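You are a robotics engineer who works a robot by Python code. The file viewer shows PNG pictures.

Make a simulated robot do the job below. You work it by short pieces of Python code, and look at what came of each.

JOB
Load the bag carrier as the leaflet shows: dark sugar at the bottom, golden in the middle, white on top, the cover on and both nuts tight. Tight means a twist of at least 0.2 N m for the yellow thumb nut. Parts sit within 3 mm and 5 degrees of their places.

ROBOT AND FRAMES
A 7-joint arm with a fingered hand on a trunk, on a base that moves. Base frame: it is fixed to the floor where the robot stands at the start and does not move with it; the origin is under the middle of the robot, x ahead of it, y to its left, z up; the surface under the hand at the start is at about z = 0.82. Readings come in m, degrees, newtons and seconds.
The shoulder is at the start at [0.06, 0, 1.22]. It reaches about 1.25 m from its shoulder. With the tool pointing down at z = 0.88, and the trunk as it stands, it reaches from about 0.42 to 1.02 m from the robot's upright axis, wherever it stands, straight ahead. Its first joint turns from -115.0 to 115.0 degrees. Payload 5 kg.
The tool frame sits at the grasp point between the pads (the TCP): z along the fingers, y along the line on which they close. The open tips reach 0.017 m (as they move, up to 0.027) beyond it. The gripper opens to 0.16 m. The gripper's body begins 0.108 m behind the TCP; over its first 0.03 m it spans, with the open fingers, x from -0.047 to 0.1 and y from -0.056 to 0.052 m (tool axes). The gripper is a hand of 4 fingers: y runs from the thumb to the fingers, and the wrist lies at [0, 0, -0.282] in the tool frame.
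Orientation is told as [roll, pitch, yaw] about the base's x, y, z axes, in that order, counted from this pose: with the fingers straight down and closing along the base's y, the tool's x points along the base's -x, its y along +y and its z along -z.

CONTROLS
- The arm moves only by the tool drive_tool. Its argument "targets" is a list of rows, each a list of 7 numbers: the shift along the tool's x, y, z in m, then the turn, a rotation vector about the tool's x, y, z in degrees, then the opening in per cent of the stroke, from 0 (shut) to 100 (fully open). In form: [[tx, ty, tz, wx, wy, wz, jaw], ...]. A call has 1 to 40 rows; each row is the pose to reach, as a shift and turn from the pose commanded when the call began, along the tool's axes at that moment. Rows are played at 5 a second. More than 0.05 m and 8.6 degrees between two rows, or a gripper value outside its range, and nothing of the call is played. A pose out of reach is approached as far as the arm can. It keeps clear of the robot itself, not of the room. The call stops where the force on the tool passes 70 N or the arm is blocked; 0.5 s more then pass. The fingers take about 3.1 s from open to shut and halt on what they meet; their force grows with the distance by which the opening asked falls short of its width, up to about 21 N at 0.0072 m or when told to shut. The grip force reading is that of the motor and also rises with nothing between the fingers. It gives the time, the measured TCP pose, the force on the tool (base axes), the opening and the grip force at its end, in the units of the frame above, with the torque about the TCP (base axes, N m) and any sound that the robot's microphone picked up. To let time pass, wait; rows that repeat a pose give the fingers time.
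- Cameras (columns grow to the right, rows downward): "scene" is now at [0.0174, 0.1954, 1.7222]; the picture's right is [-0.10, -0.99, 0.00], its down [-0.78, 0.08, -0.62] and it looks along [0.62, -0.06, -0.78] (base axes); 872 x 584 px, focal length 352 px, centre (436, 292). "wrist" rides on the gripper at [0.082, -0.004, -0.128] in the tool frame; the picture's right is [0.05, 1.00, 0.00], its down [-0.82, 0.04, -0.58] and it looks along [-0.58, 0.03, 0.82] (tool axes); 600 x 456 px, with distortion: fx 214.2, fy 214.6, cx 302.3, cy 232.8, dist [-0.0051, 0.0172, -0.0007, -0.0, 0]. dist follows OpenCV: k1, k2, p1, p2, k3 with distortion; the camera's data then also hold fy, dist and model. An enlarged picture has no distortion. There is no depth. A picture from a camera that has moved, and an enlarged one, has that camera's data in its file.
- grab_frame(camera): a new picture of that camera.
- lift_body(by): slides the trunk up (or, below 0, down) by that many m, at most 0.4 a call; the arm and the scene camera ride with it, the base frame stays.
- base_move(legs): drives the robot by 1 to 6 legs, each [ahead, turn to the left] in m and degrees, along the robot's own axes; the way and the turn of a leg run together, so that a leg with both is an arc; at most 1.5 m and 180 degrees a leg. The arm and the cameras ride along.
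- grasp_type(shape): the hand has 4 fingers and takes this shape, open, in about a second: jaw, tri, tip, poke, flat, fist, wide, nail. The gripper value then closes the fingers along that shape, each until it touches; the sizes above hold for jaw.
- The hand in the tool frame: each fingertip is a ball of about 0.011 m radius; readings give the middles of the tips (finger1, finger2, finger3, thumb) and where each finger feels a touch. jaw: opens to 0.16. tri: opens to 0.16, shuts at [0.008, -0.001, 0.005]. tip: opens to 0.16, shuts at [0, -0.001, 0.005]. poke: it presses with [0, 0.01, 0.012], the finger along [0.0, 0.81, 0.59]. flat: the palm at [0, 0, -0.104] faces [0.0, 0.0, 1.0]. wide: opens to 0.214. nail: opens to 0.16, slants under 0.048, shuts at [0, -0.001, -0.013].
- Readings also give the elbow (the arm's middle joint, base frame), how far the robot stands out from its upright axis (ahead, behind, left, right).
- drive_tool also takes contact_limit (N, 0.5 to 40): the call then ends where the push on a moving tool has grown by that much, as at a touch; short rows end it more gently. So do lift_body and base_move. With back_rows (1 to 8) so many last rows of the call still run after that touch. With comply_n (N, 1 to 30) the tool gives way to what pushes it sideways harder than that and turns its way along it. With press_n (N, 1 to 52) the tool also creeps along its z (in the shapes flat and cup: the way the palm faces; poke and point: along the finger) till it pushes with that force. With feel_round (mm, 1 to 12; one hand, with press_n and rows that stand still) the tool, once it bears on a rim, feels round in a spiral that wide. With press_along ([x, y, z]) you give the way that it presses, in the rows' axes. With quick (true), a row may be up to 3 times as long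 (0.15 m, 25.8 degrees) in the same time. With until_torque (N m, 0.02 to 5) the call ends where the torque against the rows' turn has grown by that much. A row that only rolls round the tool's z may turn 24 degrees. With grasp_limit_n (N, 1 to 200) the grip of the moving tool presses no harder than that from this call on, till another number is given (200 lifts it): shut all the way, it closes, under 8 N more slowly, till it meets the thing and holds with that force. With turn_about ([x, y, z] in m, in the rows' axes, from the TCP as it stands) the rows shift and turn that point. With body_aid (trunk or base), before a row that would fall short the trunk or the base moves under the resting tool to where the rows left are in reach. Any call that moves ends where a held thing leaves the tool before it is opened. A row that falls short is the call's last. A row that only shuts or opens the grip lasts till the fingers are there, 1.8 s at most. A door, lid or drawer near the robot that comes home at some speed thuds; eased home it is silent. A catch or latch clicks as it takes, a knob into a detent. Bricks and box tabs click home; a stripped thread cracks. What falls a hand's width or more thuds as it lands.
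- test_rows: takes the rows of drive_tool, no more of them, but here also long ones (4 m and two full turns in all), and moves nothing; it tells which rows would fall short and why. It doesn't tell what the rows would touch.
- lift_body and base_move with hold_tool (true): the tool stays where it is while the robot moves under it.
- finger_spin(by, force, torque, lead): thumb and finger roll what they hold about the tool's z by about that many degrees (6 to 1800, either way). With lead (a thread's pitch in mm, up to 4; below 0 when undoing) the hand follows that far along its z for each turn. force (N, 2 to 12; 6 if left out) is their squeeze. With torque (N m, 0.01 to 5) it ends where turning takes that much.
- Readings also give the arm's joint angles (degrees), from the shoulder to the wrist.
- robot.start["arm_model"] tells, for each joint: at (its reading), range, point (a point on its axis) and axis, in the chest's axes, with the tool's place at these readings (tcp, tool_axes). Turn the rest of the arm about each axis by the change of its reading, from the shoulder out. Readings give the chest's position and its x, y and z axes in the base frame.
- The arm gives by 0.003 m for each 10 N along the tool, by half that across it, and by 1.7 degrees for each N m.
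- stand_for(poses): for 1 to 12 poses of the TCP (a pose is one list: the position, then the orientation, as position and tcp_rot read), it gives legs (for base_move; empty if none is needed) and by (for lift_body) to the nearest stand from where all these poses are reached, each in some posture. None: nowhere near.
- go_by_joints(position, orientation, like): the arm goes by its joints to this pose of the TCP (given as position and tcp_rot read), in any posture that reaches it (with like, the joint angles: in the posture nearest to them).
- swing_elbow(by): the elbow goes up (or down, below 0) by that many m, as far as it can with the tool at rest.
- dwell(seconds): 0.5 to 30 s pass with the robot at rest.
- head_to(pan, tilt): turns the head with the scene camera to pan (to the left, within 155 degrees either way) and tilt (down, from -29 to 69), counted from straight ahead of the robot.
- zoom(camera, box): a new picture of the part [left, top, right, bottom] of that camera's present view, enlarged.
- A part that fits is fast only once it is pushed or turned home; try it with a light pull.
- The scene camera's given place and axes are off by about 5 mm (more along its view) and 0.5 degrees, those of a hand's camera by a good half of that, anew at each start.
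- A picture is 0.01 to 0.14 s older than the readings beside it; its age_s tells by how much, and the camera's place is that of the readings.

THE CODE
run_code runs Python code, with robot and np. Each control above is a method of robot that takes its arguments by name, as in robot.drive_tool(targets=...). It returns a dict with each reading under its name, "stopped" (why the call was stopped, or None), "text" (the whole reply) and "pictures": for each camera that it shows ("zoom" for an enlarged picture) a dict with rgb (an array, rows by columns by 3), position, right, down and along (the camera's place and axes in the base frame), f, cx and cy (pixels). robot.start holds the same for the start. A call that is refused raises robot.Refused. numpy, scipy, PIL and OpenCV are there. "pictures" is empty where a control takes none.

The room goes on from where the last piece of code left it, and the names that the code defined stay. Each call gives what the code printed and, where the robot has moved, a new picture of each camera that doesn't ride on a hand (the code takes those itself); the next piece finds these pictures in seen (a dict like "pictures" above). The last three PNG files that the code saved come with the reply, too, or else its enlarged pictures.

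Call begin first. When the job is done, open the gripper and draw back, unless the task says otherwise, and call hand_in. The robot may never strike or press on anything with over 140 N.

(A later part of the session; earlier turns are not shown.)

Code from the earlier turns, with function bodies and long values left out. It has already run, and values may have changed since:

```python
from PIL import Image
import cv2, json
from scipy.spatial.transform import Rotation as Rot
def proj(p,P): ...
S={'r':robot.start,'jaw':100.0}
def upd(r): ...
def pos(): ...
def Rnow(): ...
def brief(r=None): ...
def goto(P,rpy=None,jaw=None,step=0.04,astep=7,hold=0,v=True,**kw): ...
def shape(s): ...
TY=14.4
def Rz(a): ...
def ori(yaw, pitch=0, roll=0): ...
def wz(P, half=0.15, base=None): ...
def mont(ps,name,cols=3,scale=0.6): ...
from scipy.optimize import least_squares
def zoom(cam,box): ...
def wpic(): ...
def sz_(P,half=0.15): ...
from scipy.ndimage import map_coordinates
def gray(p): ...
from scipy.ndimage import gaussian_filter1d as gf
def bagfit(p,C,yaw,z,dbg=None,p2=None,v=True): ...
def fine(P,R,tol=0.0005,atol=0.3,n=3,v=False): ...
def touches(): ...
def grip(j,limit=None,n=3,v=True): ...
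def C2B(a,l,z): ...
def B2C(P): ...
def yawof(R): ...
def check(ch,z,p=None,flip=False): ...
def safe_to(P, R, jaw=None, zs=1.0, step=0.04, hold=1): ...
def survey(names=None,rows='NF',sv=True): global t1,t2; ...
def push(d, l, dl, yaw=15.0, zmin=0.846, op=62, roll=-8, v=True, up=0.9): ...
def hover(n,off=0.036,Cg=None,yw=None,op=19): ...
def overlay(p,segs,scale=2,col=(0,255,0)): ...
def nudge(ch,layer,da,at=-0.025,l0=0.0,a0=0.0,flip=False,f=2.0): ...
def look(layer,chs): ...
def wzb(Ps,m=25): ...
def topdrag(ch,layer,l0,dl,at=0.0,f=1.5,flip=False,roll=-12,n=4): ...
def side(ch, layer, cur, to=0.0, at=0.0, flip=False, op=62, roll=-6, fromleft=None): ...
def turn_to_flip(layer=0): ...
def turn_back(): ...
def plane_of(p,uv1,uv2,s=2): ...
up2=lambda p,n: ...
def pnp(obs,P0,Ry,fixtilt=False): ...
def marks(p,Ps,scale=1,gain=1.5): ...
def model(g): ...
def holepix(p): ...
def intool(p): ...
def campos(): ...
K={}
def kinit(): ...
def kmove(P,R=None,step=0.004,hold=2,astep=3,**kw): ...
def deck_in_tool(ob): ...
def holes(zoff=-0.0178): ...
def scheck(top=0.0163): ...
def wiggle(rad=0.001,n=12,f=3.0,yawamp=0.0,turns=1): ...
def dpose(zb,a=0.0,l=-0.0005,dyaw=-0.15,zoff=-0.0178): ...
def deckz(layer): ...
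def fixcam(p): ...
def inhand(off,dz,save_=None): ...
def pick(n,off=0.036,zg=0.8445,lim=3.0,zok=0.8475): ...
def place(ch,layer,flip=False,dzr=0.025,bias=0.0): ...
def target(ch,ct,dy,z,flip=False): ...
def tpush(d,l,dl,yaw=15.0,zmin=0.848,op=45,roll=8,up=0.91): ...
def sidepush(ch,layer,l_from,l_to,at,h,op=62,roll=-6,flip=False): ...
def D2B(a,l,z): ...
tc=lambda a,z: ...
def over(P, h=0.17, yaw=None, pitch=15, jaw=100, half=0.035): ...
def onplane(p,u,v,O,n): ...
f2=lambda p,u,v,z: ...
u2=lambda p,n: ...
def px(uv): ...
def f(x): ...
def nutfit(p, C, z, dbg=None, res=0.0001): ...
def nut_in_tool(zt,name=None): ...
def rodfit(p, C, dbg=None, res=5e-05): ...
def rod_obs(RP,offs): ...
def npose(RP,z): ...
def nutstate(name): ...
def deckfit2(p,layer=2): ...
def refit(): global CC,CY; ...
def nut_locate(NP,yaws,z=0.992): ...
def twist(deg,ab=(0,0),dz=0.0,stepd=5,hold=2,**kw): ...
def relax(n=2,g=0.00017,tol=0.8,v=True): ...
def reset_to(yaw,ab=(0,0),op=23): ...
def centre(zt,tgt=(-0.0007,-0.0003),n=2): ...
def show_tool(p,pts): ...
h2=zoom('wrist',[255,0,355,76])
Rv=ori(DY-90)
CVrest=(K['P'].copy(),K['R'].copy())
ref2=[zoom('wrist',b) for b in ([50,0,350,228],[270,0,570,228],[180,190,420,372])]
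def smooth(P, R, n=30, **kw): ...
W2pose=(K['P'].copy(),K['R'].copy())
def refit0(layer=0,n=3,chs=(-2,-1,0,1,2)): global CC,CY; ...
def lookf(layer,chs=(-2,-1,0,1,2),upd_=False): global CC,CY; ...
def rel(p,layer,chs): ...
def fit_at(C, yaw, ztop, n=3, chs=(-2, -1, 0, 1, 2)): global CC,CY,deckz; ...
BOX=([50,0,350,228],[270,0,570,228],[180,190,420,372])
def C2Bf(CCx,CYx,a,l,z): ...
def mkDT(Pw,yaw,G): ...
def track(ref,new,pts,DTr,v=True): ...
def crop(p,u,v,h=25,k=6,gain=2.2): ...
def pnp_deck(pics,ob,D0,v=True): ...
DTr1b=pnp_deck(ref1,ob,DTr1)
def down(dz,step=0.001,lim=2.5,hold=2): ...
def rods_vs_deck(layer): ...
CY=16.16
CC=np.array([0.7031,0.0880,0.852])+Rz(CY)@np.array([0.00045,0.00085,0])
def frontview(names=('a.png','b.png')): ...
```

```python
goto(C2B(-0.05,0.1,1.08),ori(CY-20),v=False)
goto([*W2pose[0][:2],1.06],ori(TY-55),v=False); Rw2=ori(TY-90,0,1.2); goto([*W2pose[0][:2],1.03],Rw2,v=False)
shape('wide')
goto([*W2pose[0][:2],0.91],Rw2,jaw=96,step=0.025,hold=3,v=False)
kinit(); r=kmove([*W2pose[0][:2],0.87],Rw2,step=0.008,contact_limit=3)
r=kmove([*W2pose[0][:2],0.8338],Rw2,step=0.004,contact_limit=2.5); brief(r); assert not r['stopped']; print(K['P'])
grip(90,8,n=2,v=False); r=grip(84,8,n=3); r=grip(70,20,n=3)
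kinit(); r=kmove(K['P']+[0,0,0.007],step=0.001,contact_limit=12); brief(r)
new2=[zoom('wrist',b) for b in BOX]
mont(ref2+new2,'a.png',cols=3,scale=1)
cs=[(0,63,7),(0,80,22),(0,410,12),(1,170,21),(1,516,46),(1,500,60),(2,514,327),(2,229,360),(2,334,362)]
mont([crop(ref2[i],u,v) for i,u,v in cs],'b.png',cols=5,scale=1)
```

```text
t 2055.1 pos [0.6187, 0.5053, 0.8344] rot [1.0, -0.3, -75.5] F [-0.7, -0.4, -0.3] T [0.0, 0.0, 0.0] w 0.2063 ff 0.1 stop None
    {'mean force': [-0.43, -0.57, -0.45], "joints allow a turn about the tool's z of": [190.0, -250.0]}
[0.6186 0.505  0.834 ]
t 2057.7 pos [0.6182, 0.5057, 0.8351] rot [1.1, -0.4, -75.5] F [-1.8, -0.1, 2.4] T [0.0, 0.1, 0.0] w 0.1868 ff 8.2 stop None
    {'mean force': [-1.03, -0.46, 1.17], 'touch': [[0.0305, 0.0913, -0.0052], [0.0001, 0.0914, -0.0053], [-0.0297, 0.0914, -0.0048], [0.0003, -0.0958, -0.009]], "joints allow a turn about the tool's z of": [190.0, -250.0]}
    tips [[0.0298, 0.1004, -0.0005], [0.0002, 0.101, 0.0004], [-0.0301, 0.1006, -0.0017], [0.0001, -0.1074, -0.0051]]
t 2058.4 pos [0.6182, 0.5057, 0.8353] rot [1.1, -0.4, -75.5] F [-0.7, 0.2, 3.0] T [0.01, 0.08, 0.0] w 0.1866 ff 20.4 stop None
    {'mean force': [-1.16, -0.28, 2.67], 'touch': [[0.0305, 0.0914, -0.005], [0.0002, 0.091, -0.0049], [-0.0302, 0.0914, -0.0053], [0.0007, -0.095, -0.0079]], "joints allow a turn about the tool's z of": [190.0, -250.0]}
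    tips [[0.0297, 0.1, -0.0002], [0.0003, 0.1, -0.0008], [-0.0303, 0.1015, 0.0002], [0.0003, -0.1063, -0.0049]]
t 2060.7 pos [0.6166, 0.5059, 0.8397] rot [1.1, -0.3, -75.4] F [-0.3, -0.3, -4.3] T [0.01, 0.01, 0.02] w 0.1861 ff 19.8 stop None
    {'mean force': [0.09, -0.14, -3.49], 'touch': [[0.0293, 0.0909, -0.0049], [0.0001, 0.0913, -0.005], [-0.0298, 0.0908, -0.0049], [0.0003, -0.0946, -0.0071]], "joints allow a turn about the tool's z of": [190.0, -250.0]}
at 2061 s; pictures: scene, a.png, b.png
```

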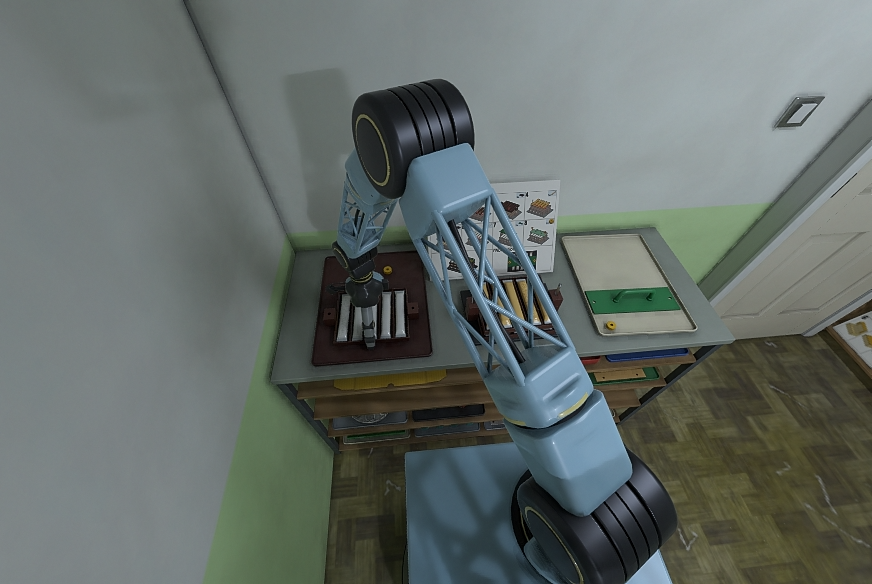

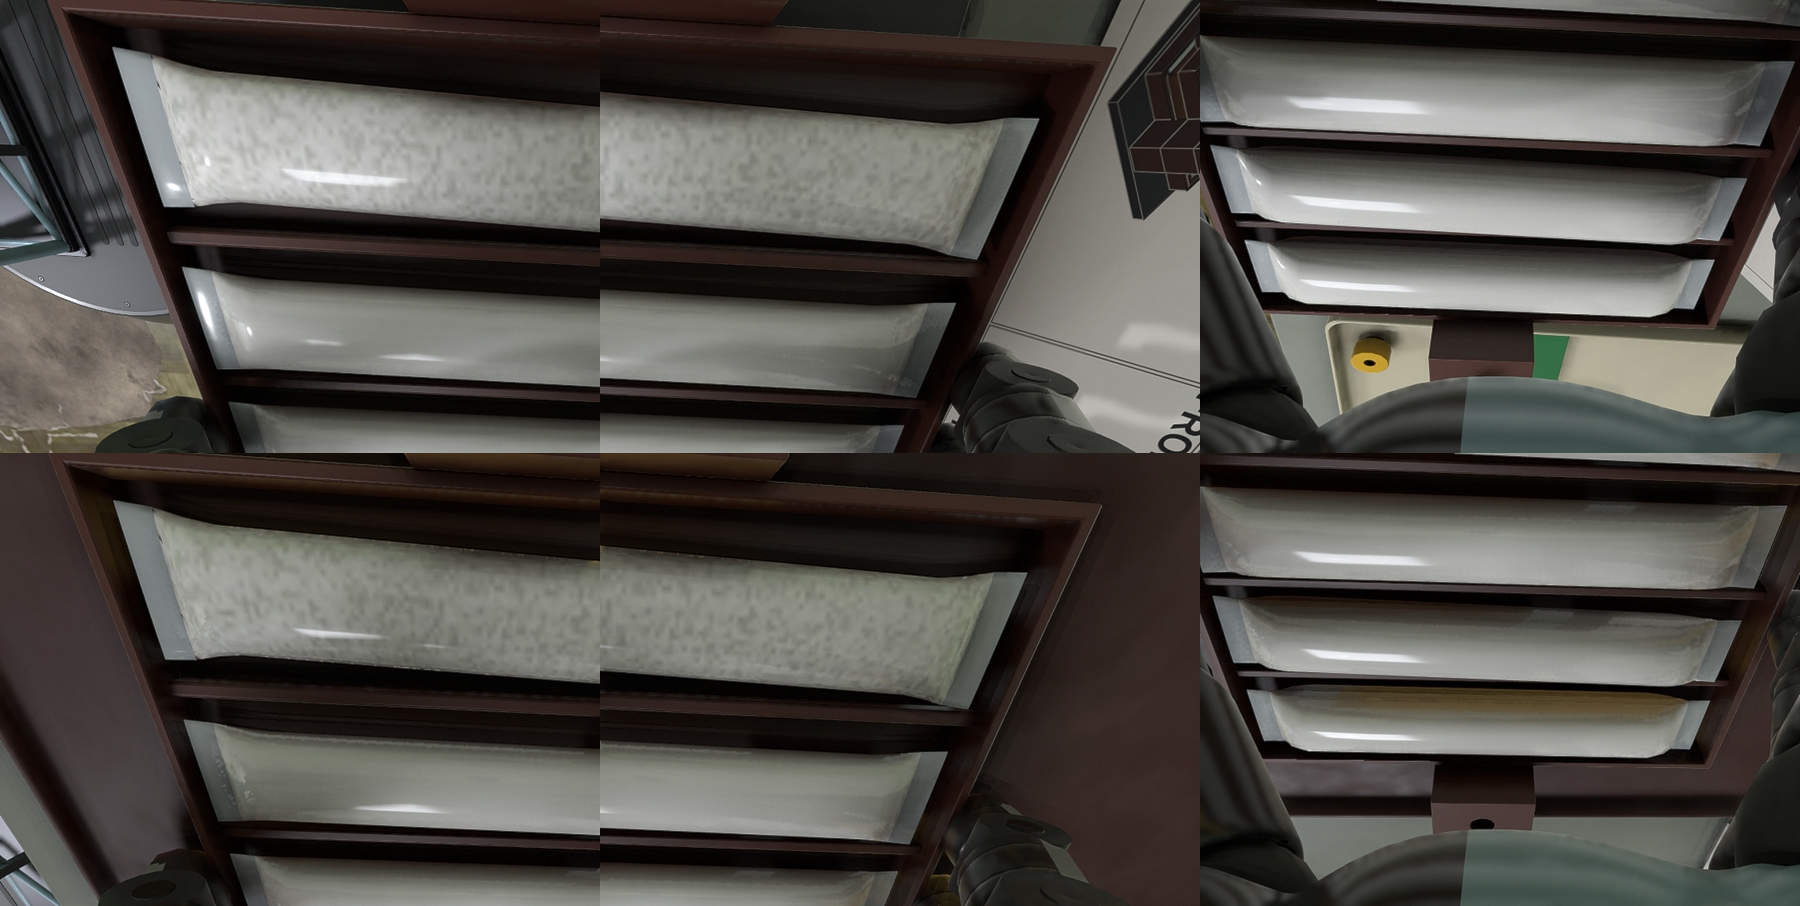

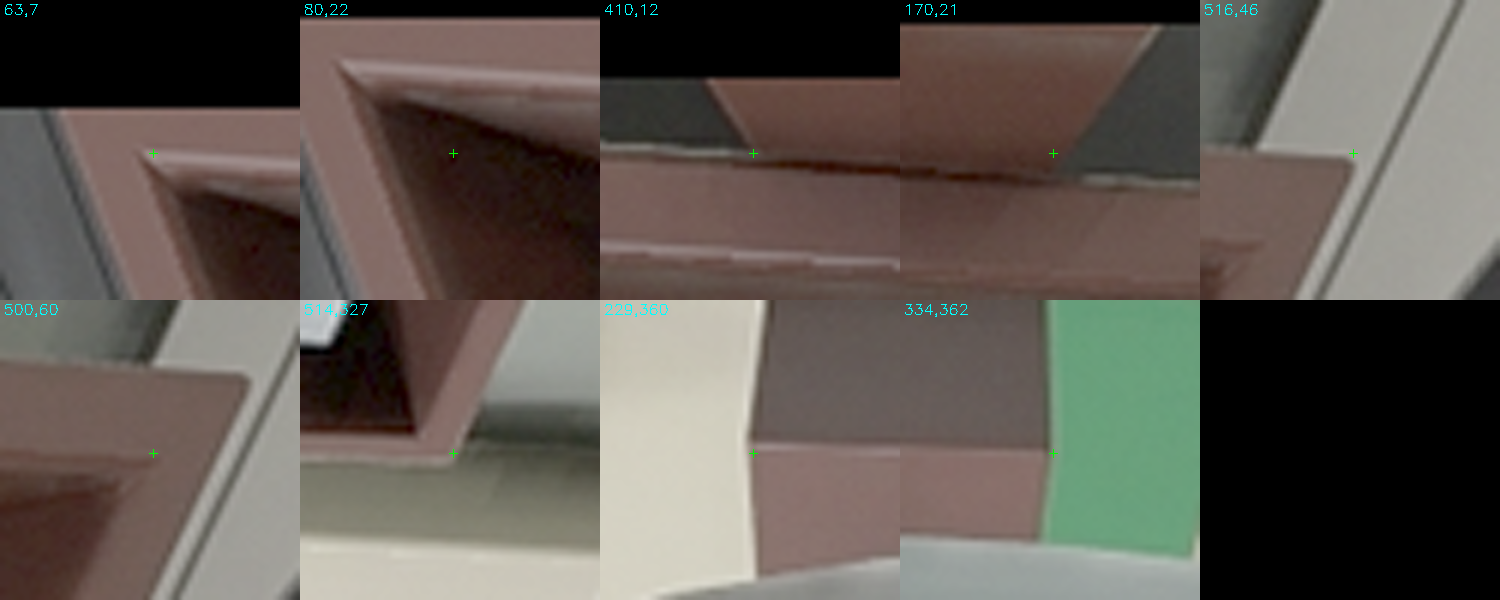

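```python
ob=[(0,(61,6.5),(-89.4,104.4,0)),(1,(516.8,46.8),(91.9,106.9,0)),(1,(500.8,61.2),(89.6,104.6,0)),(0,(410.8,12.5),(-19.6,107.1,0)),(1,(168.3,25.2),(19.6,107.1,0)),
    (2,(513.7,329.2),(91.9,-106.9,0)),(2,(507.7,324),(89.5,-104.5,0)),(2,(228.3,358.3),(-19.6,-107.3,16.3)),(2,(333.7,361.3),(19.6,-107.3,16.3))]
DTr2=pnp_deck(ref2,ob,DTr1b)
PT2=[[(112,47),(165,207),(183,267),(218,369),(232,402)],[(439,118),(379,258),(356,303),(314,396),(303,425)],[(11,145),(33,211),(45,240),(63,293),(546,178),(522,240),(514,260),(494,309)]]
DT=track(ref2,new2,PT2,DTr2)
goto(pos()+[0,0,0.015],step=0.005,v=False)
smooth([*pos()[:2],0.99],Rnow(),n=14)
AIM=(-0.0005,-0.0006,-0.1)
P,R=dpose(0.975,*AIM); smooth(P,R,n=28)
new2=[zoom('wrist',b) for b in BOX]; DT=track(ref2,new2,PT2,DTr2)
# average the orientation over a few readings before correcting it
kinit(); Rs=[K['R']]
for k in range(3): kmove(K['P']+[0,0,-0.003],hold=1); Rs.append(K['R'])
K['R']=Rot.from_matrix(Rs).mean().as_matrix()
P,R=dpose(0.959,*AIM); r=kmove(P,R,step=0.003,contact_limit=3); print(holes().round(1).tolist(),r.get('mean force'),r['stopped'])
K['R']=R; P,R=dpose(0.955,*AIM); r=kmove(P,R,step=0.002,contact_limit=3); print(holes().round(1).tolist(),r.get('mean force'),r['stopped'],r['touch'])
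scheck()
```

```text
rms 1.04 [-0.7888 -1.07    0.0477] [-0.2901 -0.0646 -0.0185] [ 0.7  1.4  0.7  0.7 -1.1  0.6 -1.9 -1.4  1.9 -1.3 -0.9 -1.3  0.8  0.2
 -0.3  0.4 -0.2  0.8]
n 18 rms 0.27 shift [-0.069   0.0966  3.0042] rot [1.2834 0.4802 0.0006]
t 2065.0 pos [0.6175, 0.5045, 0.9905] rot [1.2, -0.2, -75.5] F [0.2, -0.4, -4.3] T [-0.01, -0.04, 0.03] w 0.1838 ff 19.7 stop None
    {'touch': [[0.0297, 0.09, -0.0033], [-0.0002, 0.0901, -0.0041], [-0.0302, 0.0896, -0.0041], [-0.0001, -0.096, -0.0072]], "joints allow a turn about the tool's z of": [190.0, -250.0]}
t 2071.2 pos [0.7036, 0.0909, 0.9866] rot [0.7, -0.5, -74.4] F [-1.1, 0.1, -4.5] T [0.02, 0.04, 0.0] w 0.1865 ff 19.8 stop None
    {'touch': [[0.0298, 0.0902, -0.003], [0.0006, 0.0906, -0.0044], [-0.03, 0.0909, -0.005], [0.0005, -0.0951, -0.0069]], "joints allow a turn about the tool's z of": [240.0, -220.0]}
n 18 rms 0.25 shift [-0.0566 -0.3335  3.4755] rot [ 1.4117  0.3575 -0.0296]
[[0.0, 122.4, 959.1], [-1.5, -124.0, 959.0]] [-0.26, -0.44, -4.06] None
[[0.1, 122.6, 955.3], [-1.3, -123.8, 955.0]] [0.1, -0.37, -4.25] None [[0.0308, 0.0889, -0.0038], [0.0006, 0.0911, -0.0038], [-0.031, 0.0906, -0.0044], [0.0007, -0.0949, -0.0064]]
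at 2075 s; pictures: scene, a.png, b.png
```

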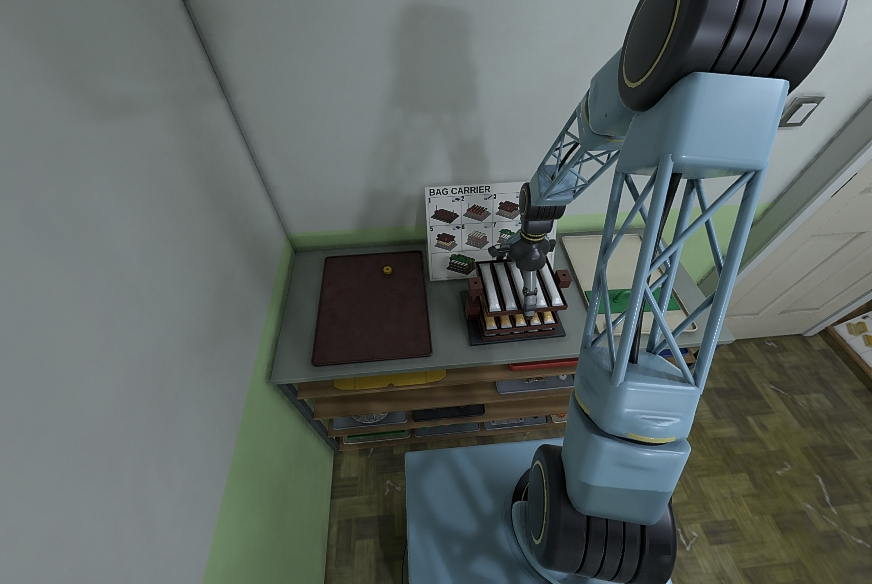

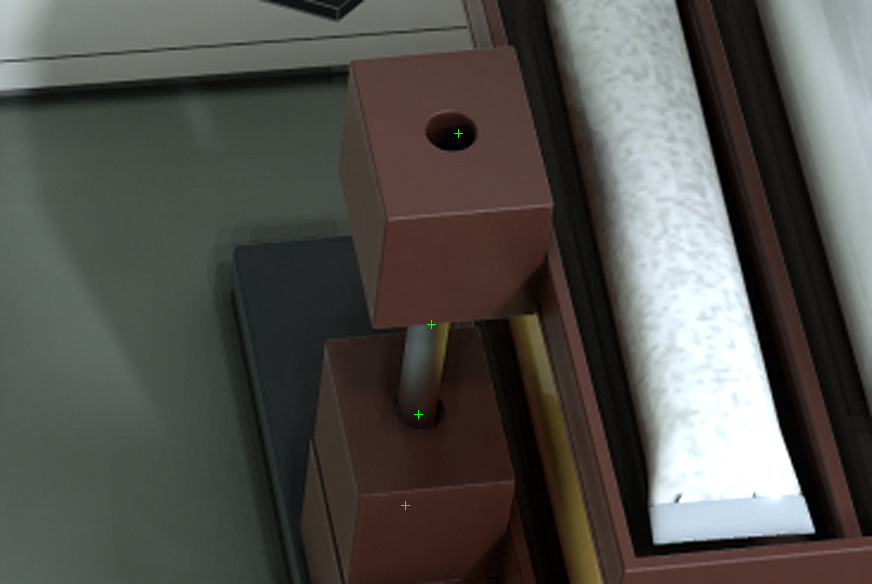

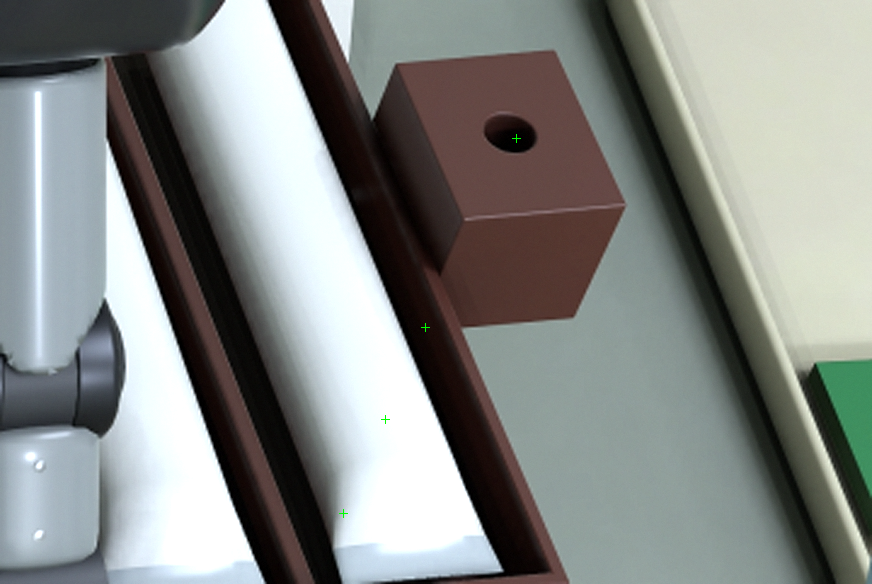

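```python
kmove(K['P']+Rz(CY)@np.array([-0.0006,-0.0001,0.0]),Rz(0.25)@K['R'],step=0.001,hold=1)
for dz,st in ((0.006,0.001),(0.005,0.001),(0.005,0.001),(0.015,0.002),(0.017,0.002)):
    r=down(dz,st)
    if r['stopped'] or r['mean force'][2]>-2.8: break
print(r['touch'])
```

```text
[[-1.3, 122.3, 949.2], [-0.6, -124.1, 948.8]] [0.24, -0.07, -4.36] [0.05, -0.02, -0.03] None
[[-1.2, 122.1, 943.7], [-0.4, -124.3, 943.6]] [0.01, 0.22, -4.37] [0.03, -0.01, -0.03] None
[[-1.1, 122.1, 938.7], [-0.2, -124.3, 938.7]] [-0.13, -0.37, -4.28] [0.0, 0.0, -0.03] None
[[-0.7, 122.2, 923.2], [-0.6, -124.2, 923.2]] [0.84, 0.36, -4.49] [0.02, -0.03, -0.06] None
[[-0.7, 122.2, 906.3], [-0.1, -124.2, 906.4]] [-0.05, 0.19, -4.35] [0.03, -0.04, 0.01] None
[[0.0296, 0.0904, -0.0048], [-0.0004, 0.0905, -0.0039], [-0.0297, 0.0901, -0.0043], [-0.0004, -0.0963, -0.0065]]
at 2086 s; pictures: scene
```

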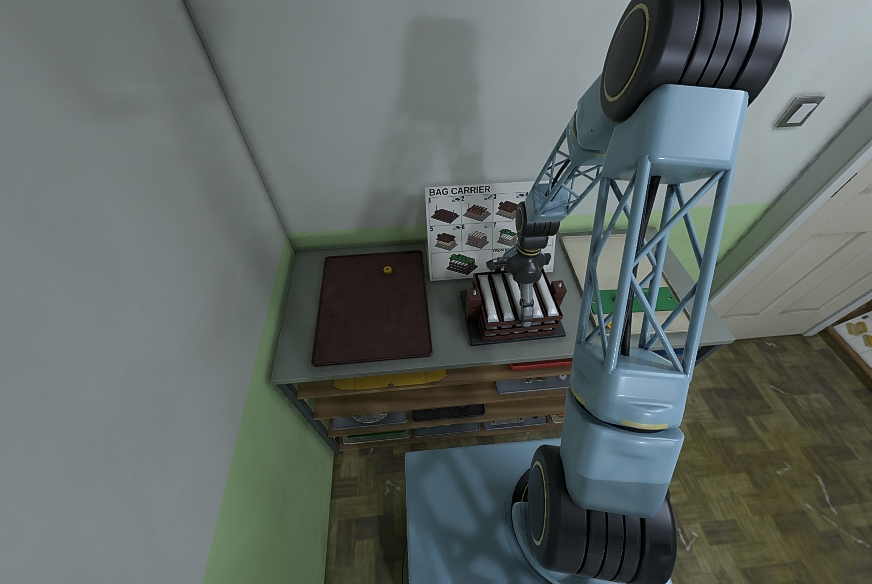

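```python
r=down(0.006,0.0006,lim=4)
r=upd(robot.dwell(seconds=0.6)); print(r['mean force'])
for i in range(3):
    if r['mean force'][2]>-1.2: break
    r=kmove(K['P']+[0,0,-0.0006],step=0.0003); print(r['mean force'],holes().round(1).tolist())
assert holes()[0,2]<904.8
grip(86,n=2,v=False); r=grip(96,n=3,v=False)
goto(pos()+[0,0,0.03],step=0.006,v=False); goto([*pos()[:2],1.08],step=0.03,v=False)
goto(C2B(0,0,1.11),ori(CY-45,10),v=False); shape('jaw')
p,E=refit0(2); o,dbg=rods_vs_deck(2)
```

```text
[[-1.7, 122.1, 903.4], [-1.4, -124.3, 903.0]] [-1.3, 0.2, -1.7] [0.08, -0.07, -0.02] STOP
[-0.45, 0.32, -2.62]
[0.61, -0.25, -1.37] [[-1.6, 122.2, 903.1], [-1.4, -124.2, 902.9]]
[-0.27, -0.76, 0.58] [[-1.6, 122.3, 902.9], [-1.4, -124.1, 902.6]]
deck: along -1.3 across 0.3 yaw 0.08 inner 178.8 x 208.8
deck: along -0.0 across -0.0 yaw 0.00 inner 178.8 x 208.8
deck: along 0.0 across -0.0 yaw 0.00 inner 178.8 x 208.8
  channel -2 vs deck: along -1.5 across -0.3 yaw -0.40  (1.5)
  channel -1 vs deck: along -2.2 across -0.1 yaw -1.62  (2.2)
  channel  0 vs deck: along -2.0 across -0.6 yaw -0.14  (2.1)
  channel  1 vs deck: along -1.7 across -1.6 yaw -0.55  (2.3)
  channel  2 vs deck: along -0.2 across -0.5 yaw -1.57  (0.5)
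[0.702  0.0889 0.852 ] 16.244774497200204 moved 0.01973278091466652 -4.75836912856343
deck: along 0.0 across 0.0 yaw 0.00 inner 178.8 x 208.8
rod tips in deck frame [[1.1, 124.5], [0.7, -123.8]] deck vs rods: a -0.9 l -0.3 yaw 0.11
at 2105 s; pictures: scene, c.png
```

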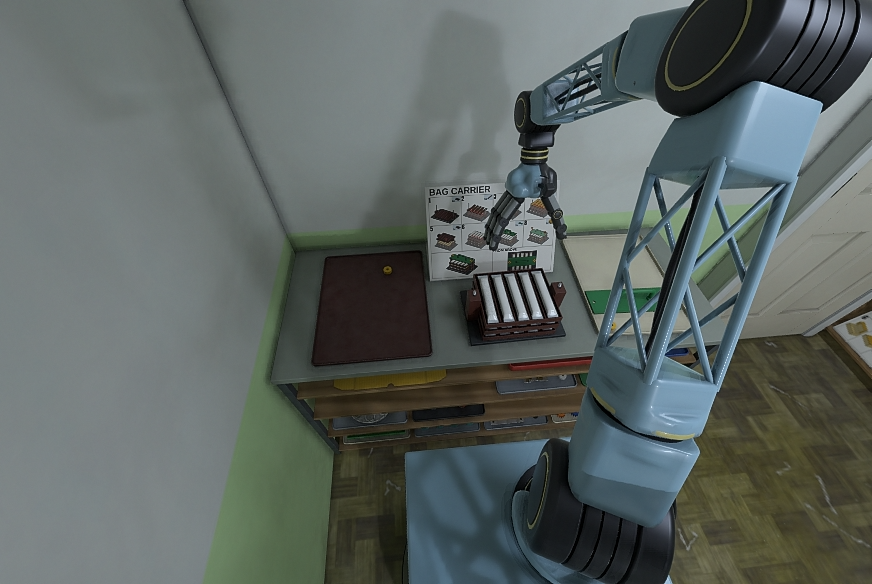

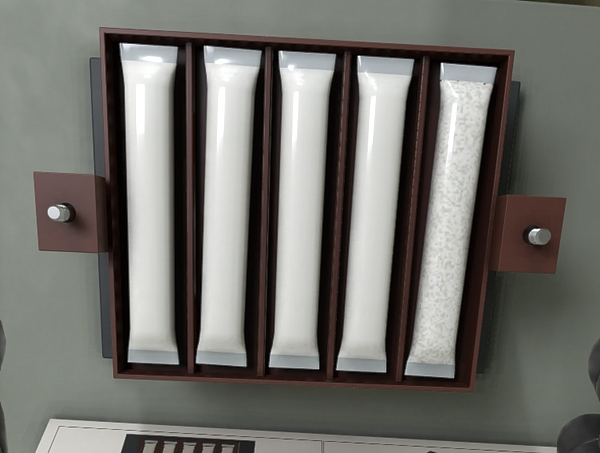

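```python
nudge(-2,2,0.0027,at=0.014,l0=E[-2][1],a0=E[-2][0])
nudge(-1,2,0.0034,at=0.0,l0=E[-1][1],a0=E[-1][0])
nudge(0,2,0.0032,at=0.0,l0=E[0][1],a0=E[0][0])
nudge(1,2,0.0029,at=0.0,l0=E[1][1],a0=E[1][0])
p,E=refit0(2); o,dbg=rods_vs_deck(2)
```

```text
end0 -84.5 q 0.95
hand [ 1.8849 -1.2713  0.5716] [-0.2, 0.8, 2.3] bag moved -1.3 q 0.96
hand [ 7.2687 -1.4043  0.6289] [-0.4, -1.2, 1.4] bag moved 1.7 q 0.96
hand [ 7.2325 -0.4563  0.3289] [-1.0, 0.4, 2.6] bag moved 1.2 q 0.95
hand [ 8.5021 -1.6717  0.9289] [1.1, -0.6, 0.4] bag moved 3.0 q 0.96
end0 -84.3 q 0.93
hand [ 3.0481 -0.2632 -0.2   ] [0.5, -0.7, 3.8] bag moved -0.4 q 0.93
hand [6.9318 0.2884 0.0427] [0.1, 0.6, 0.3] bag moved 0.6 q 0.94
hand [10.9279  0.0615 -0.3573] [-0.7, -0.4, 3.0] bag moved 1.4 q 0.93
hand [11.3678  0.1416 -1.1573] [0.5, -0.9, 3.5] bag moved 4.4 q 0.93
end0 -85.9 q 0.95
hand [3.132  0.0248 1.2   ] [0.4, -1.2, 1.2] bag moved 1.0 q 0.95
hand [ 5.1173 -0.8788 -0.8   ] [-0.8, 0.2, 4.4] bag moved 2.9 q 0.95
end0 -84.2 q 0.95
hand [3.6998 0.901  0.6   ] [0.6, -0.4, 2.1] bag moved 0.2 q 0.95
hand [ 5.096  -0.0266  2.    ] [-0.5, -0.6, -0.4] bag moved 0.5 q 0.94
hand [8.6859 1.8504 0.8   ] [-0.5, -0.8, 2.4] bag moved 2.0 q 0.96
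hand [8.5198 0.6646 0.9428] [0.5, 0.4, 2.1] bag moved 1.6 q 0.95
hand [10.2918  0.6468  1.    ] [-0.5, 0.6, 2.0] bag moved 2.8 q 0.95
deck: along 1.0 across -0.5 yaw 0.09 inner 178.7 x 208.7
deck: along -0.0 across 0.0 yaw 0.00 inner 178.7 x 208.7
deck: along 0.0 across -0.0 yaw -0.00 inner 178.7 x 208.7
  channel -2 vs deck: along 0.3 across -0.6 yaw -0.48  (0.7)
  channel -1 vs deck: along 2.7 across -0.6 yaw -1.55  (2.7)
  channel  0 vs deck: along -0.1 across -0.3 yaw -0.09  (0.4)
  channel  1 vs deck: along 0.8 across -1.8 yaw -0.63  (2.0)
  channel  2 vs deck: along -0.2 across -0.5 yaw -1.56  (0.5)
[0.7031 0.0886 0.852 ] 16.335371049816963 moved 0.019018922524256802 -4.667772575946671
deck: along -0.0 across 0.0 yaw -0.00 inner 178.7 x 208.7
rod tips in deck frame [[0.6, 124.6], [-0.3, -123.7]] deck vs rods: a -0.1 l -0.5 yaw 0.20
at 2162 s; pictures: scene, b.png, c.png
```

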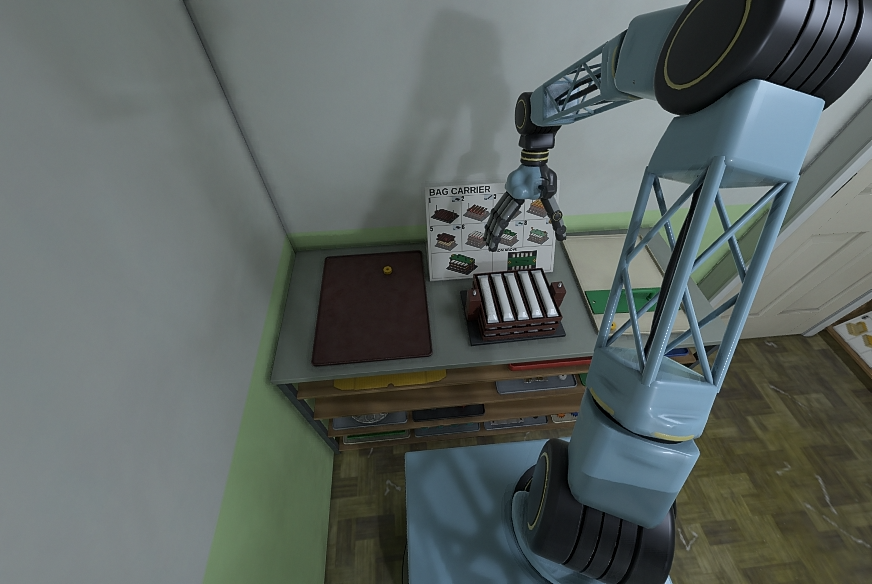

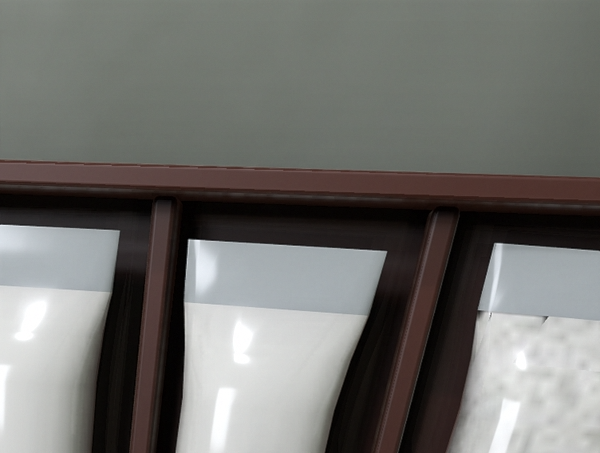

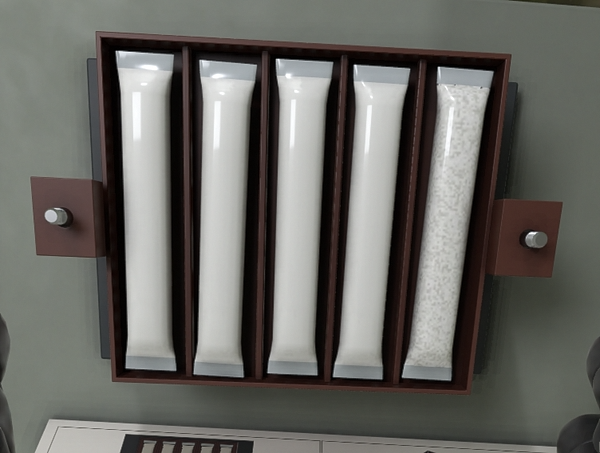

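```python
nudge(-1,2,-0.0028,at=0.0,l0=E[-1][1],a0=E[-1][0])
sidepush(1,2,-0.0220,-0.0185,0.0,0.0148,op=96)
p,E=refit0(2); o,dbg=rods_vs_deck(2)
```

```text
end0 -81.1 q 0.92
hand [-2.6653  0.7079 -0.2145] [0.0, 0.1, 1.7] bag moved -0.7 q 0.93
hand [-4.8205 -0.2991  0.3284] [-0.4, 0.1, 2.0] bag moved -0.3 q 0.93
hand [-8.1218  0.2452  0.2284] [-0.2, 0.0, 2.4] bag moved -1.7 q 0.93
hand [-9.0136  0.4024 -0.4716] [-1.0, 0.6, 0.6] bag moved -2.7 q 0.92
ball [ -0.3013 -21.8248  15.0549] [-0.0005  0.0866  0.0071]
ball [ -0.0997 -18.5182  15.0746] [0.1, 0.01, -0.07] None
deck: along 0.3 across 0.2 yaw 0.05 inner 178.9 x 208.9
deck: along -0.0 across -0.0 yaw 0.00 inner 178.9 x 208.9
deck: along -0.0 across -0.0 yaw 0.00 inner 178.9 x 208.9
  channel -2 vs deck: along 0.3 across -0.6 yaw -0.49  (0.6)
  channel -1 vs deck: along 0.4 across -0.2 yaw -1.58  (0.5)
  channel  0 vs deck: along -0.1 across -0.3 yaw -0.11  (0.3)
  channel  1 vs deck: along 0.9 across 1.1 yaw 0.24  (1.4)
  channel  2 vs deck: along -0.2 across -0.5 yaw -1.54  (0.5)
[0.7033 0.0889 0.852 ] 16.38516192371094 moved 0.018695994714080073 -4.617981702052695
deck: along 0.0 across -0.0 yaw -0.00 inner 178.9 x 208.9
rod tips in deck frame [[0.5, 124.7], [-0.2, -123.8]] deck vs rods: a -0.2 l -0.4 yaw 0.17
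at 2195 s; pictures: scene, b.png, c.png
```

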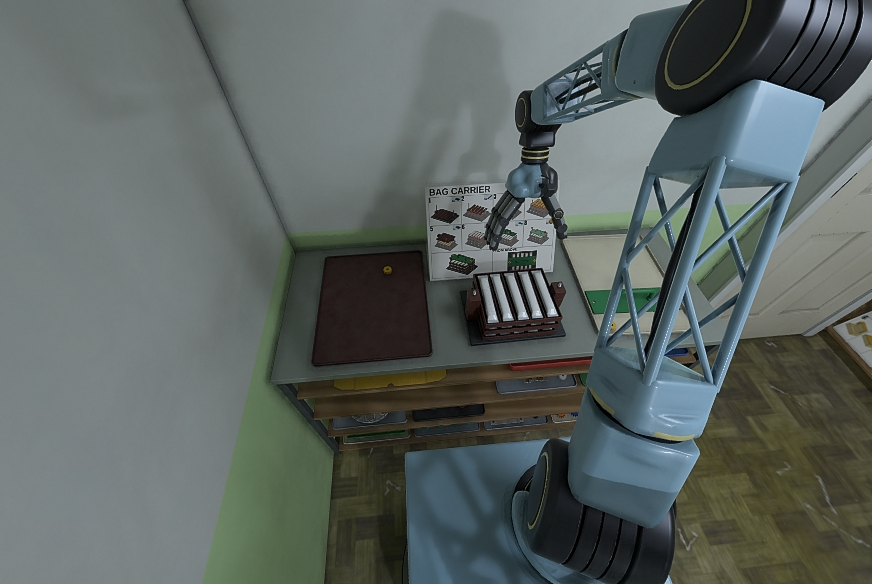

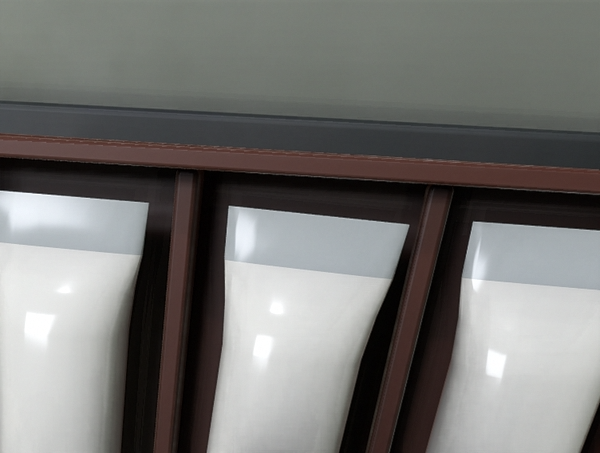

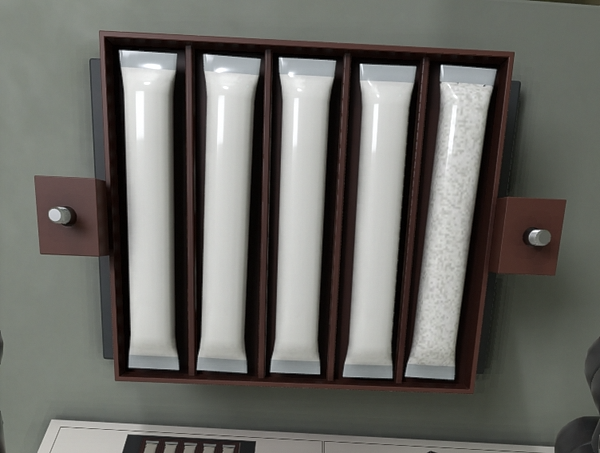

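```python
CY=16.18; CC=np.array([0.7032,0.08875,0.852])+Rz(CY)@np.array([0.00015,0.00045,0])
goto(C2B(0,-0.15,1.10),ori(CY-45,5),jaw=22,v=False)
goto([*CVrest[0][:2],1.02],Rv,jaw=22,v=False,hold=2)
while abs(S['r']['grip_width']-22*0.0016)>0.003: goto(pos(),hold=2,v=False)
goto([*CVrest[0][:2],0.915],Rv,step=0.025,v=False,hold=1)
kinit(); r=kmove([*CVrest[0][:2],0.895],Rv,step=0.005,contact_limit=2.5)
r=kmove([*CVrest[0][:2],0.876],Rv,step=0.004,contact_limit=2.5); brief(r); assert not r['stopped']
grip(0,6,n=3,v=False); r=grip(0,15,n=3)
r=goto(pos()+[0,0,0.008],step=0.002,contact_limit=6,hold=2)
hc=zoom('wrist',[255,0,355,76]); hf=zoom('wrist',[246,250,346,326])
mont([h2,hc,hf,wpic()],'a.png',cols=2,scale=1)
```

```text
t 2203.3 pos [0.8174, -0.2853, 0.8757] rot [0.3, -0.2, -77.4] F [-0.7, 0.3, -0.3] T [-0.03, 0.01, 0.0] w 0.0365 ff 0.1 stop None
    {'mean force': [0.43, 0.02, 0.24], "joints allow a turn about the tool's z of": [250.0, -170.0]}
t 2206.2 pos [0.8173, -0.2852, 0.8753] rot [0.1, -0.3, -77.4] F [0.8, 0.7, -0.7] T [0.0, -0.02, 0.0] w 0.0106 ff 15.2 stop None
    {'mean force': [-0.32, 0.04, 0.18], 'touch': [[0.0299, 0.0028, 0.004], [0.0002, 0.0023, 0.0035], [-0.03, 0.0039, 0.0038], [0.0005, -0.0106, 0.0018]], "joints allow a turn about the tool's z of": [250.0, -170.0]}
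    tips [[0.0298, 0.0112, 0.006], [0.0003, 0.0106, 0.0058], [-0.0302, 0.0111, 0.0071], [0.0003, -0.0208, 0.004]]
t 2207.8 pos [0.8162, -0.2867, 0.884] rot [0.2, -0.1, -77.4] F [0.6, -0.1, -1.7] T [0.04, -0.01, 0.0] w 0.0105 ff 14.6 stop None
    {'mean force': [-0.11, -0.17, -1.7], 'touch': [[0.0304, 0.0037, 0.0045], [0.0002, 0.0031, 0.0038], [-0.0296, 0.0039, 0.0046], [0.0, -0.0113, 0.0028]], "joints allow a turn about the tool's z of": [250.0, -170.0]}
at 2208 s; pictures: scene, a.png
```

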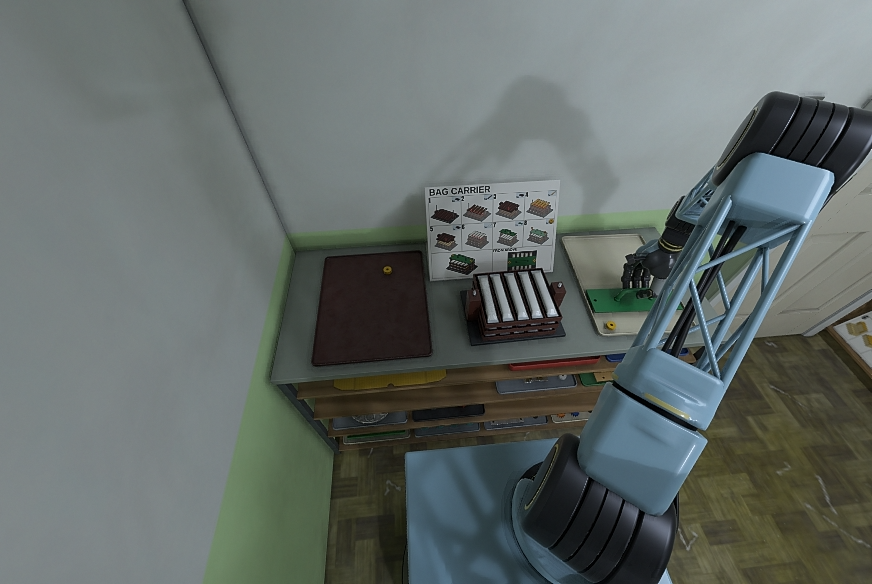

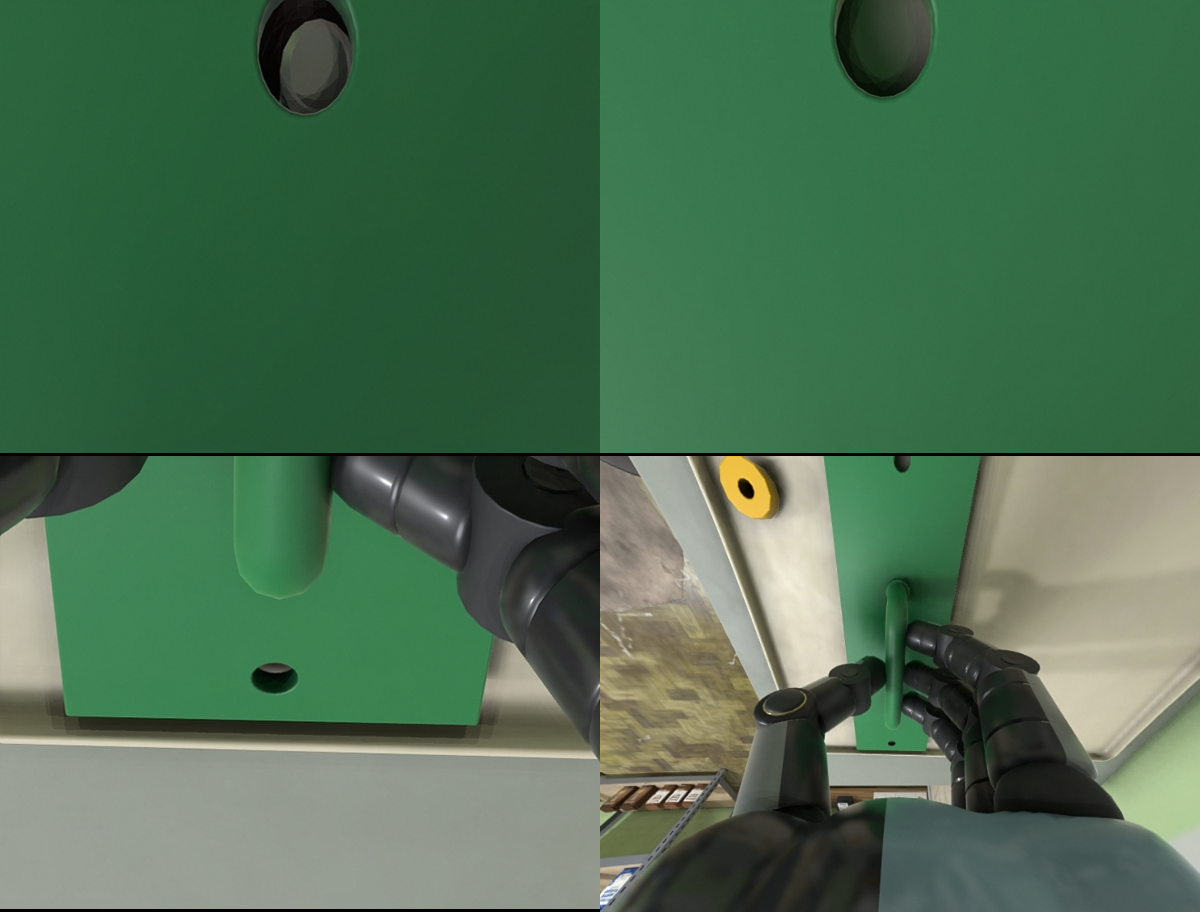

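```python
def cover_in_tool(D0,hc,hf,near_uv,far_uv):
    pe=intool(zoom('wrist',[180,0,420,182])); pf=intool(hf); pn=intool(hc)
    def edges(D):
        out=[]
        for p,spec in ((pe,[((s*44.5,l),(s,0)) for s in (1,-1) for l in (105,90,75,60,45)]),(pf,[((s*44.5,l),(s,0)) for s in (1,-1) for l in (-130,-120,-110)]+[((a,-137.5),(0,-1)) for a in (-35,-20,20,35)])):
            f=p['rgb'].astype(np.float32); g=cv2.GaussianBlur((f[...,1]-f[...,0])/(f[...,1]+f[...,0]+20),(0,0),0.8)
            for (a,l),(na,nl) in spec:
                ss=np.arange(-6,6,0.05); P=np.array([D[0]+D[1]@np.array([a+na*s,l+nl*s,0])/1000 for s in ss]); q=proj(p,P)
                pr=map_coordinates(g,[q[:,1],q[:,0]],order=1); k=np.argmin(np.gradient(gf(pr,3))); out.append((p,q[k],(a,l),(na,nl)))
        return out
    D=D0
    for it in range(2):
        ed=edges(D)
        def f(x):
            R=Rot.from_rotvec(x[3:6]).as_matrix()@D0[1]; O=D0[0]+x[:3]; res=[]
            def onp(p,uv):
                dr=p['along']+p['right']*(uv[0]-p['cx'])/p['f']+p['down']*(uv[1]-p['cy'])/p['f']; o=R.T@(p['position']-O); d=R.T@dr; return (o-d*o[2]/d[2])*1000
            for p,uv,(a,l),(na,nl) in ed:
                M=onp(p,uv); res.append(((M[0]-a)*na+(M[1]-l)*nl)-(x[6]*1000 if na else 0))
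            res+=list(3*(onp(pn,near_uv)[:2]-[0,123.2-5.3])); res+=list(2*(onp(pf,far_uv)[:2]-[0,-123.2])); res.append(x[6]*1000/0.3)
            return np.array(res)
        s=least_squares(f,np.zeros(7),x_scale=0.001,loss='soft_l1',f_scale=0.3); D=(D0[0]+s.x[:3],Rot.from_rotvec(s.x[3:6]).as_matrix()@D0[1])
    print('rms %.2f'%np.sqrt(np.mean(s.fun**2)),D[0]*1000,np.degrees(s.x[3:6]),s.x[6]*1000,s.fun.round(1)); return D
D0=(np.array([-0.0055,-0.003,0.048]),ori(-90).T)
DT=cover_in_tool(D0,hc,hf,(283.5,99.5),(274.5,222))
goto([*pos()[:2],1.03],step=0.015,v=False)
AIMc=(-0.0005,-0.0006,-0.1)
P,R=dpose(0.975,*AIMc,zoff=-0.004); smooth(P,R,n=26)
kinit(); Rs=[K['R']]
for k in range(3): kmove(K['P']+[0,0,-0.003],hold=1); Rs.append(K['R'])
K['R']=Rot.from_matrix(Rs).mean().as_matrix()
P,R=dpose(0.959,*AIMc,zoff=-0.004); r=kmove(P,R,step=0.003,contact_limit=3); print(holes(-0.004).round(1).tolist(),r.get('mean force'),r['stopped'])
K['R']=R; P,R=dpose(0.955,*AIMc,zoff=-0.004); r=kmove(P,R,step=0.002,contact_limit=3); print(holes(-0.004).round(1).tolist(),r.get('mean force'),r['stopped'])
hc2=zoom('wrist',[255,0,355,76]); hf2=zoom('wrist',[246,250,346,326])
mont([hc2,hf2]+[sz_(C2B(0,s*0.123,0.95),0.05)['rgb'][64:520,136:736] for s in (1,-1)],'a.png',cols=2,scale=1)
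```

```text
rms 0.17 [-5.0806 -4.3534 45.9499] [0.9348 0.6534 0.2922] -0.004837295714949639 [-0.1 -0.1 -0.1 -0.2 -0.1  0.1  0.1  0.1  0.2  0.1  0.   0.   0.1  0.
 -0.  -0.  -0.2 -0.   0.   0.   0.7  0.   0.  -0.  -0. ]
t 2215.9 pos [0.7049, 0.0939, 1.0264] rot [0.6, -0.7, -73.7] F [-0.9, 0.5, -1.2] T [0.02, 0.02, -0.01] w 0.0106 ff 15.0 stop None
    {'touch': [[0.0298, 0.0027, 0.0044], [0.0003, 0.0031, 0.0037], [-0.0298, 0.0028, 0.0037], [-0.0001, -0.0114, 0.0032]], "joints allow a turn about the tool's z of": [240.0, -220.0]}
[[-0.2, 122.6, 958.8], [-0.7, -123.8, 959.2]] [-0.11, -0.15, -1.84] None
[[0.1, 122.7, 954.7], [-0.8, -123.7, 955.2]] [0.09, 0.26, -1.94] None
at 2220 s; pictures: scene, a.png
```

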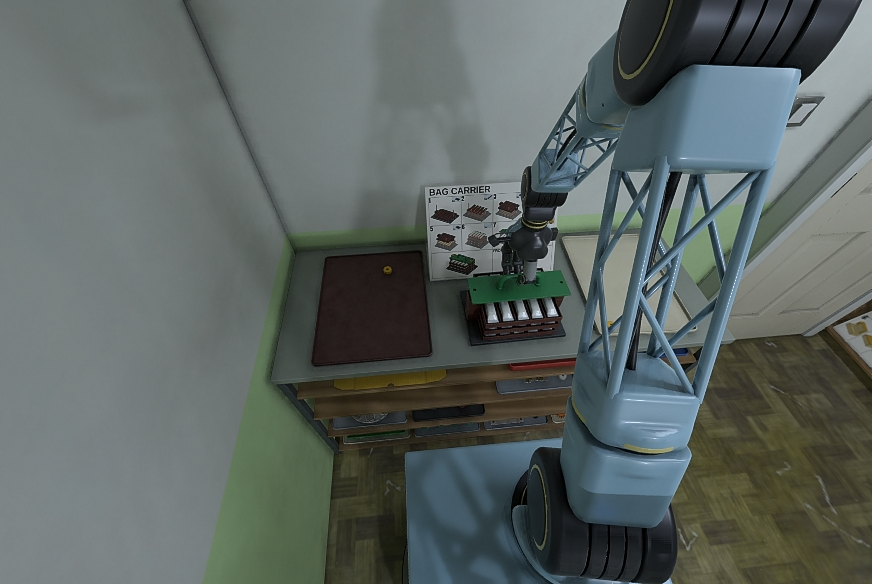

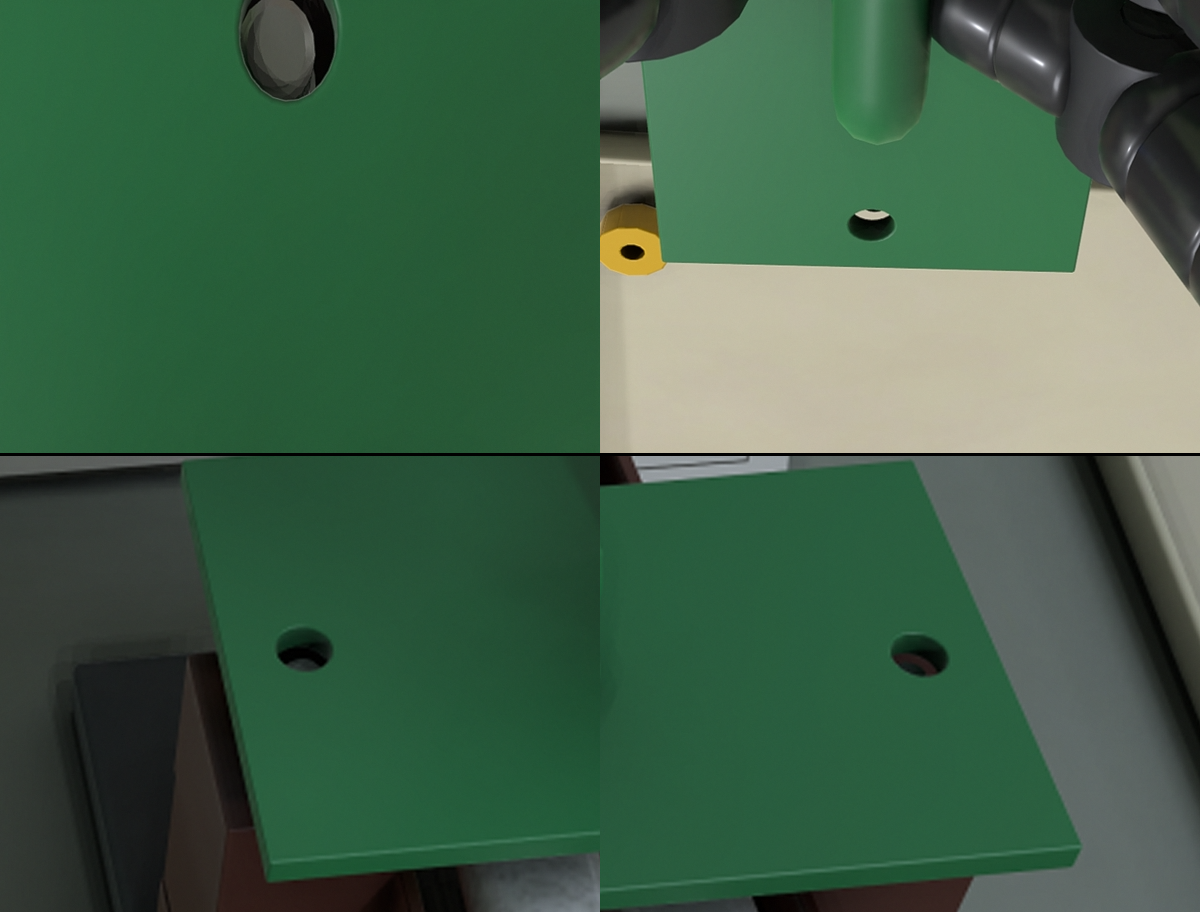

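```python
kmove(K['P']+Rz(CY)@np.array([-0.0005,0,0.0]),Rz(0.18)@K['R'],step=0.001,hold=1)
def downc(dz,step=0.001,lim=1.8):
    r=kmove(K['P']+[0,0,-dz],step=step,contact_limit=lim,hold=2)
    print(holes(-0.004).round(1).tolist(),r.get('mean force',r['wrist_force']),r['wrist_torque'],r['stopped'] and 'STOP'); return r
r=downc(0.005)
if not r['stopped']: r=downc(0.004)
hc2=zoom('wrist',[255,0,355,76]); hf2=zoom('wrist',[246,250,346,326])
mont([hc2,hf2]+[sz_(C2B(0,s*0.123,0.95),0.05)['rgb'][64:520,136:736] for s in (1,-1)],'a.png',cols=2,scale=1)
```

```text
[[-0.3, 122.7, 949.7], [-0.6, -123.7, 950.0]] [0.07, -0.38, -1.78] [-0.01, 0.0, 0.03] None
[[-0.1, 122.5, 945.9], [-0.7, -123.9, 946.3]] [-0.31, 0.42, -1.88] [0.01, -0.02, -0.01] None
at 2224 s; pictures: scene, a.png
```

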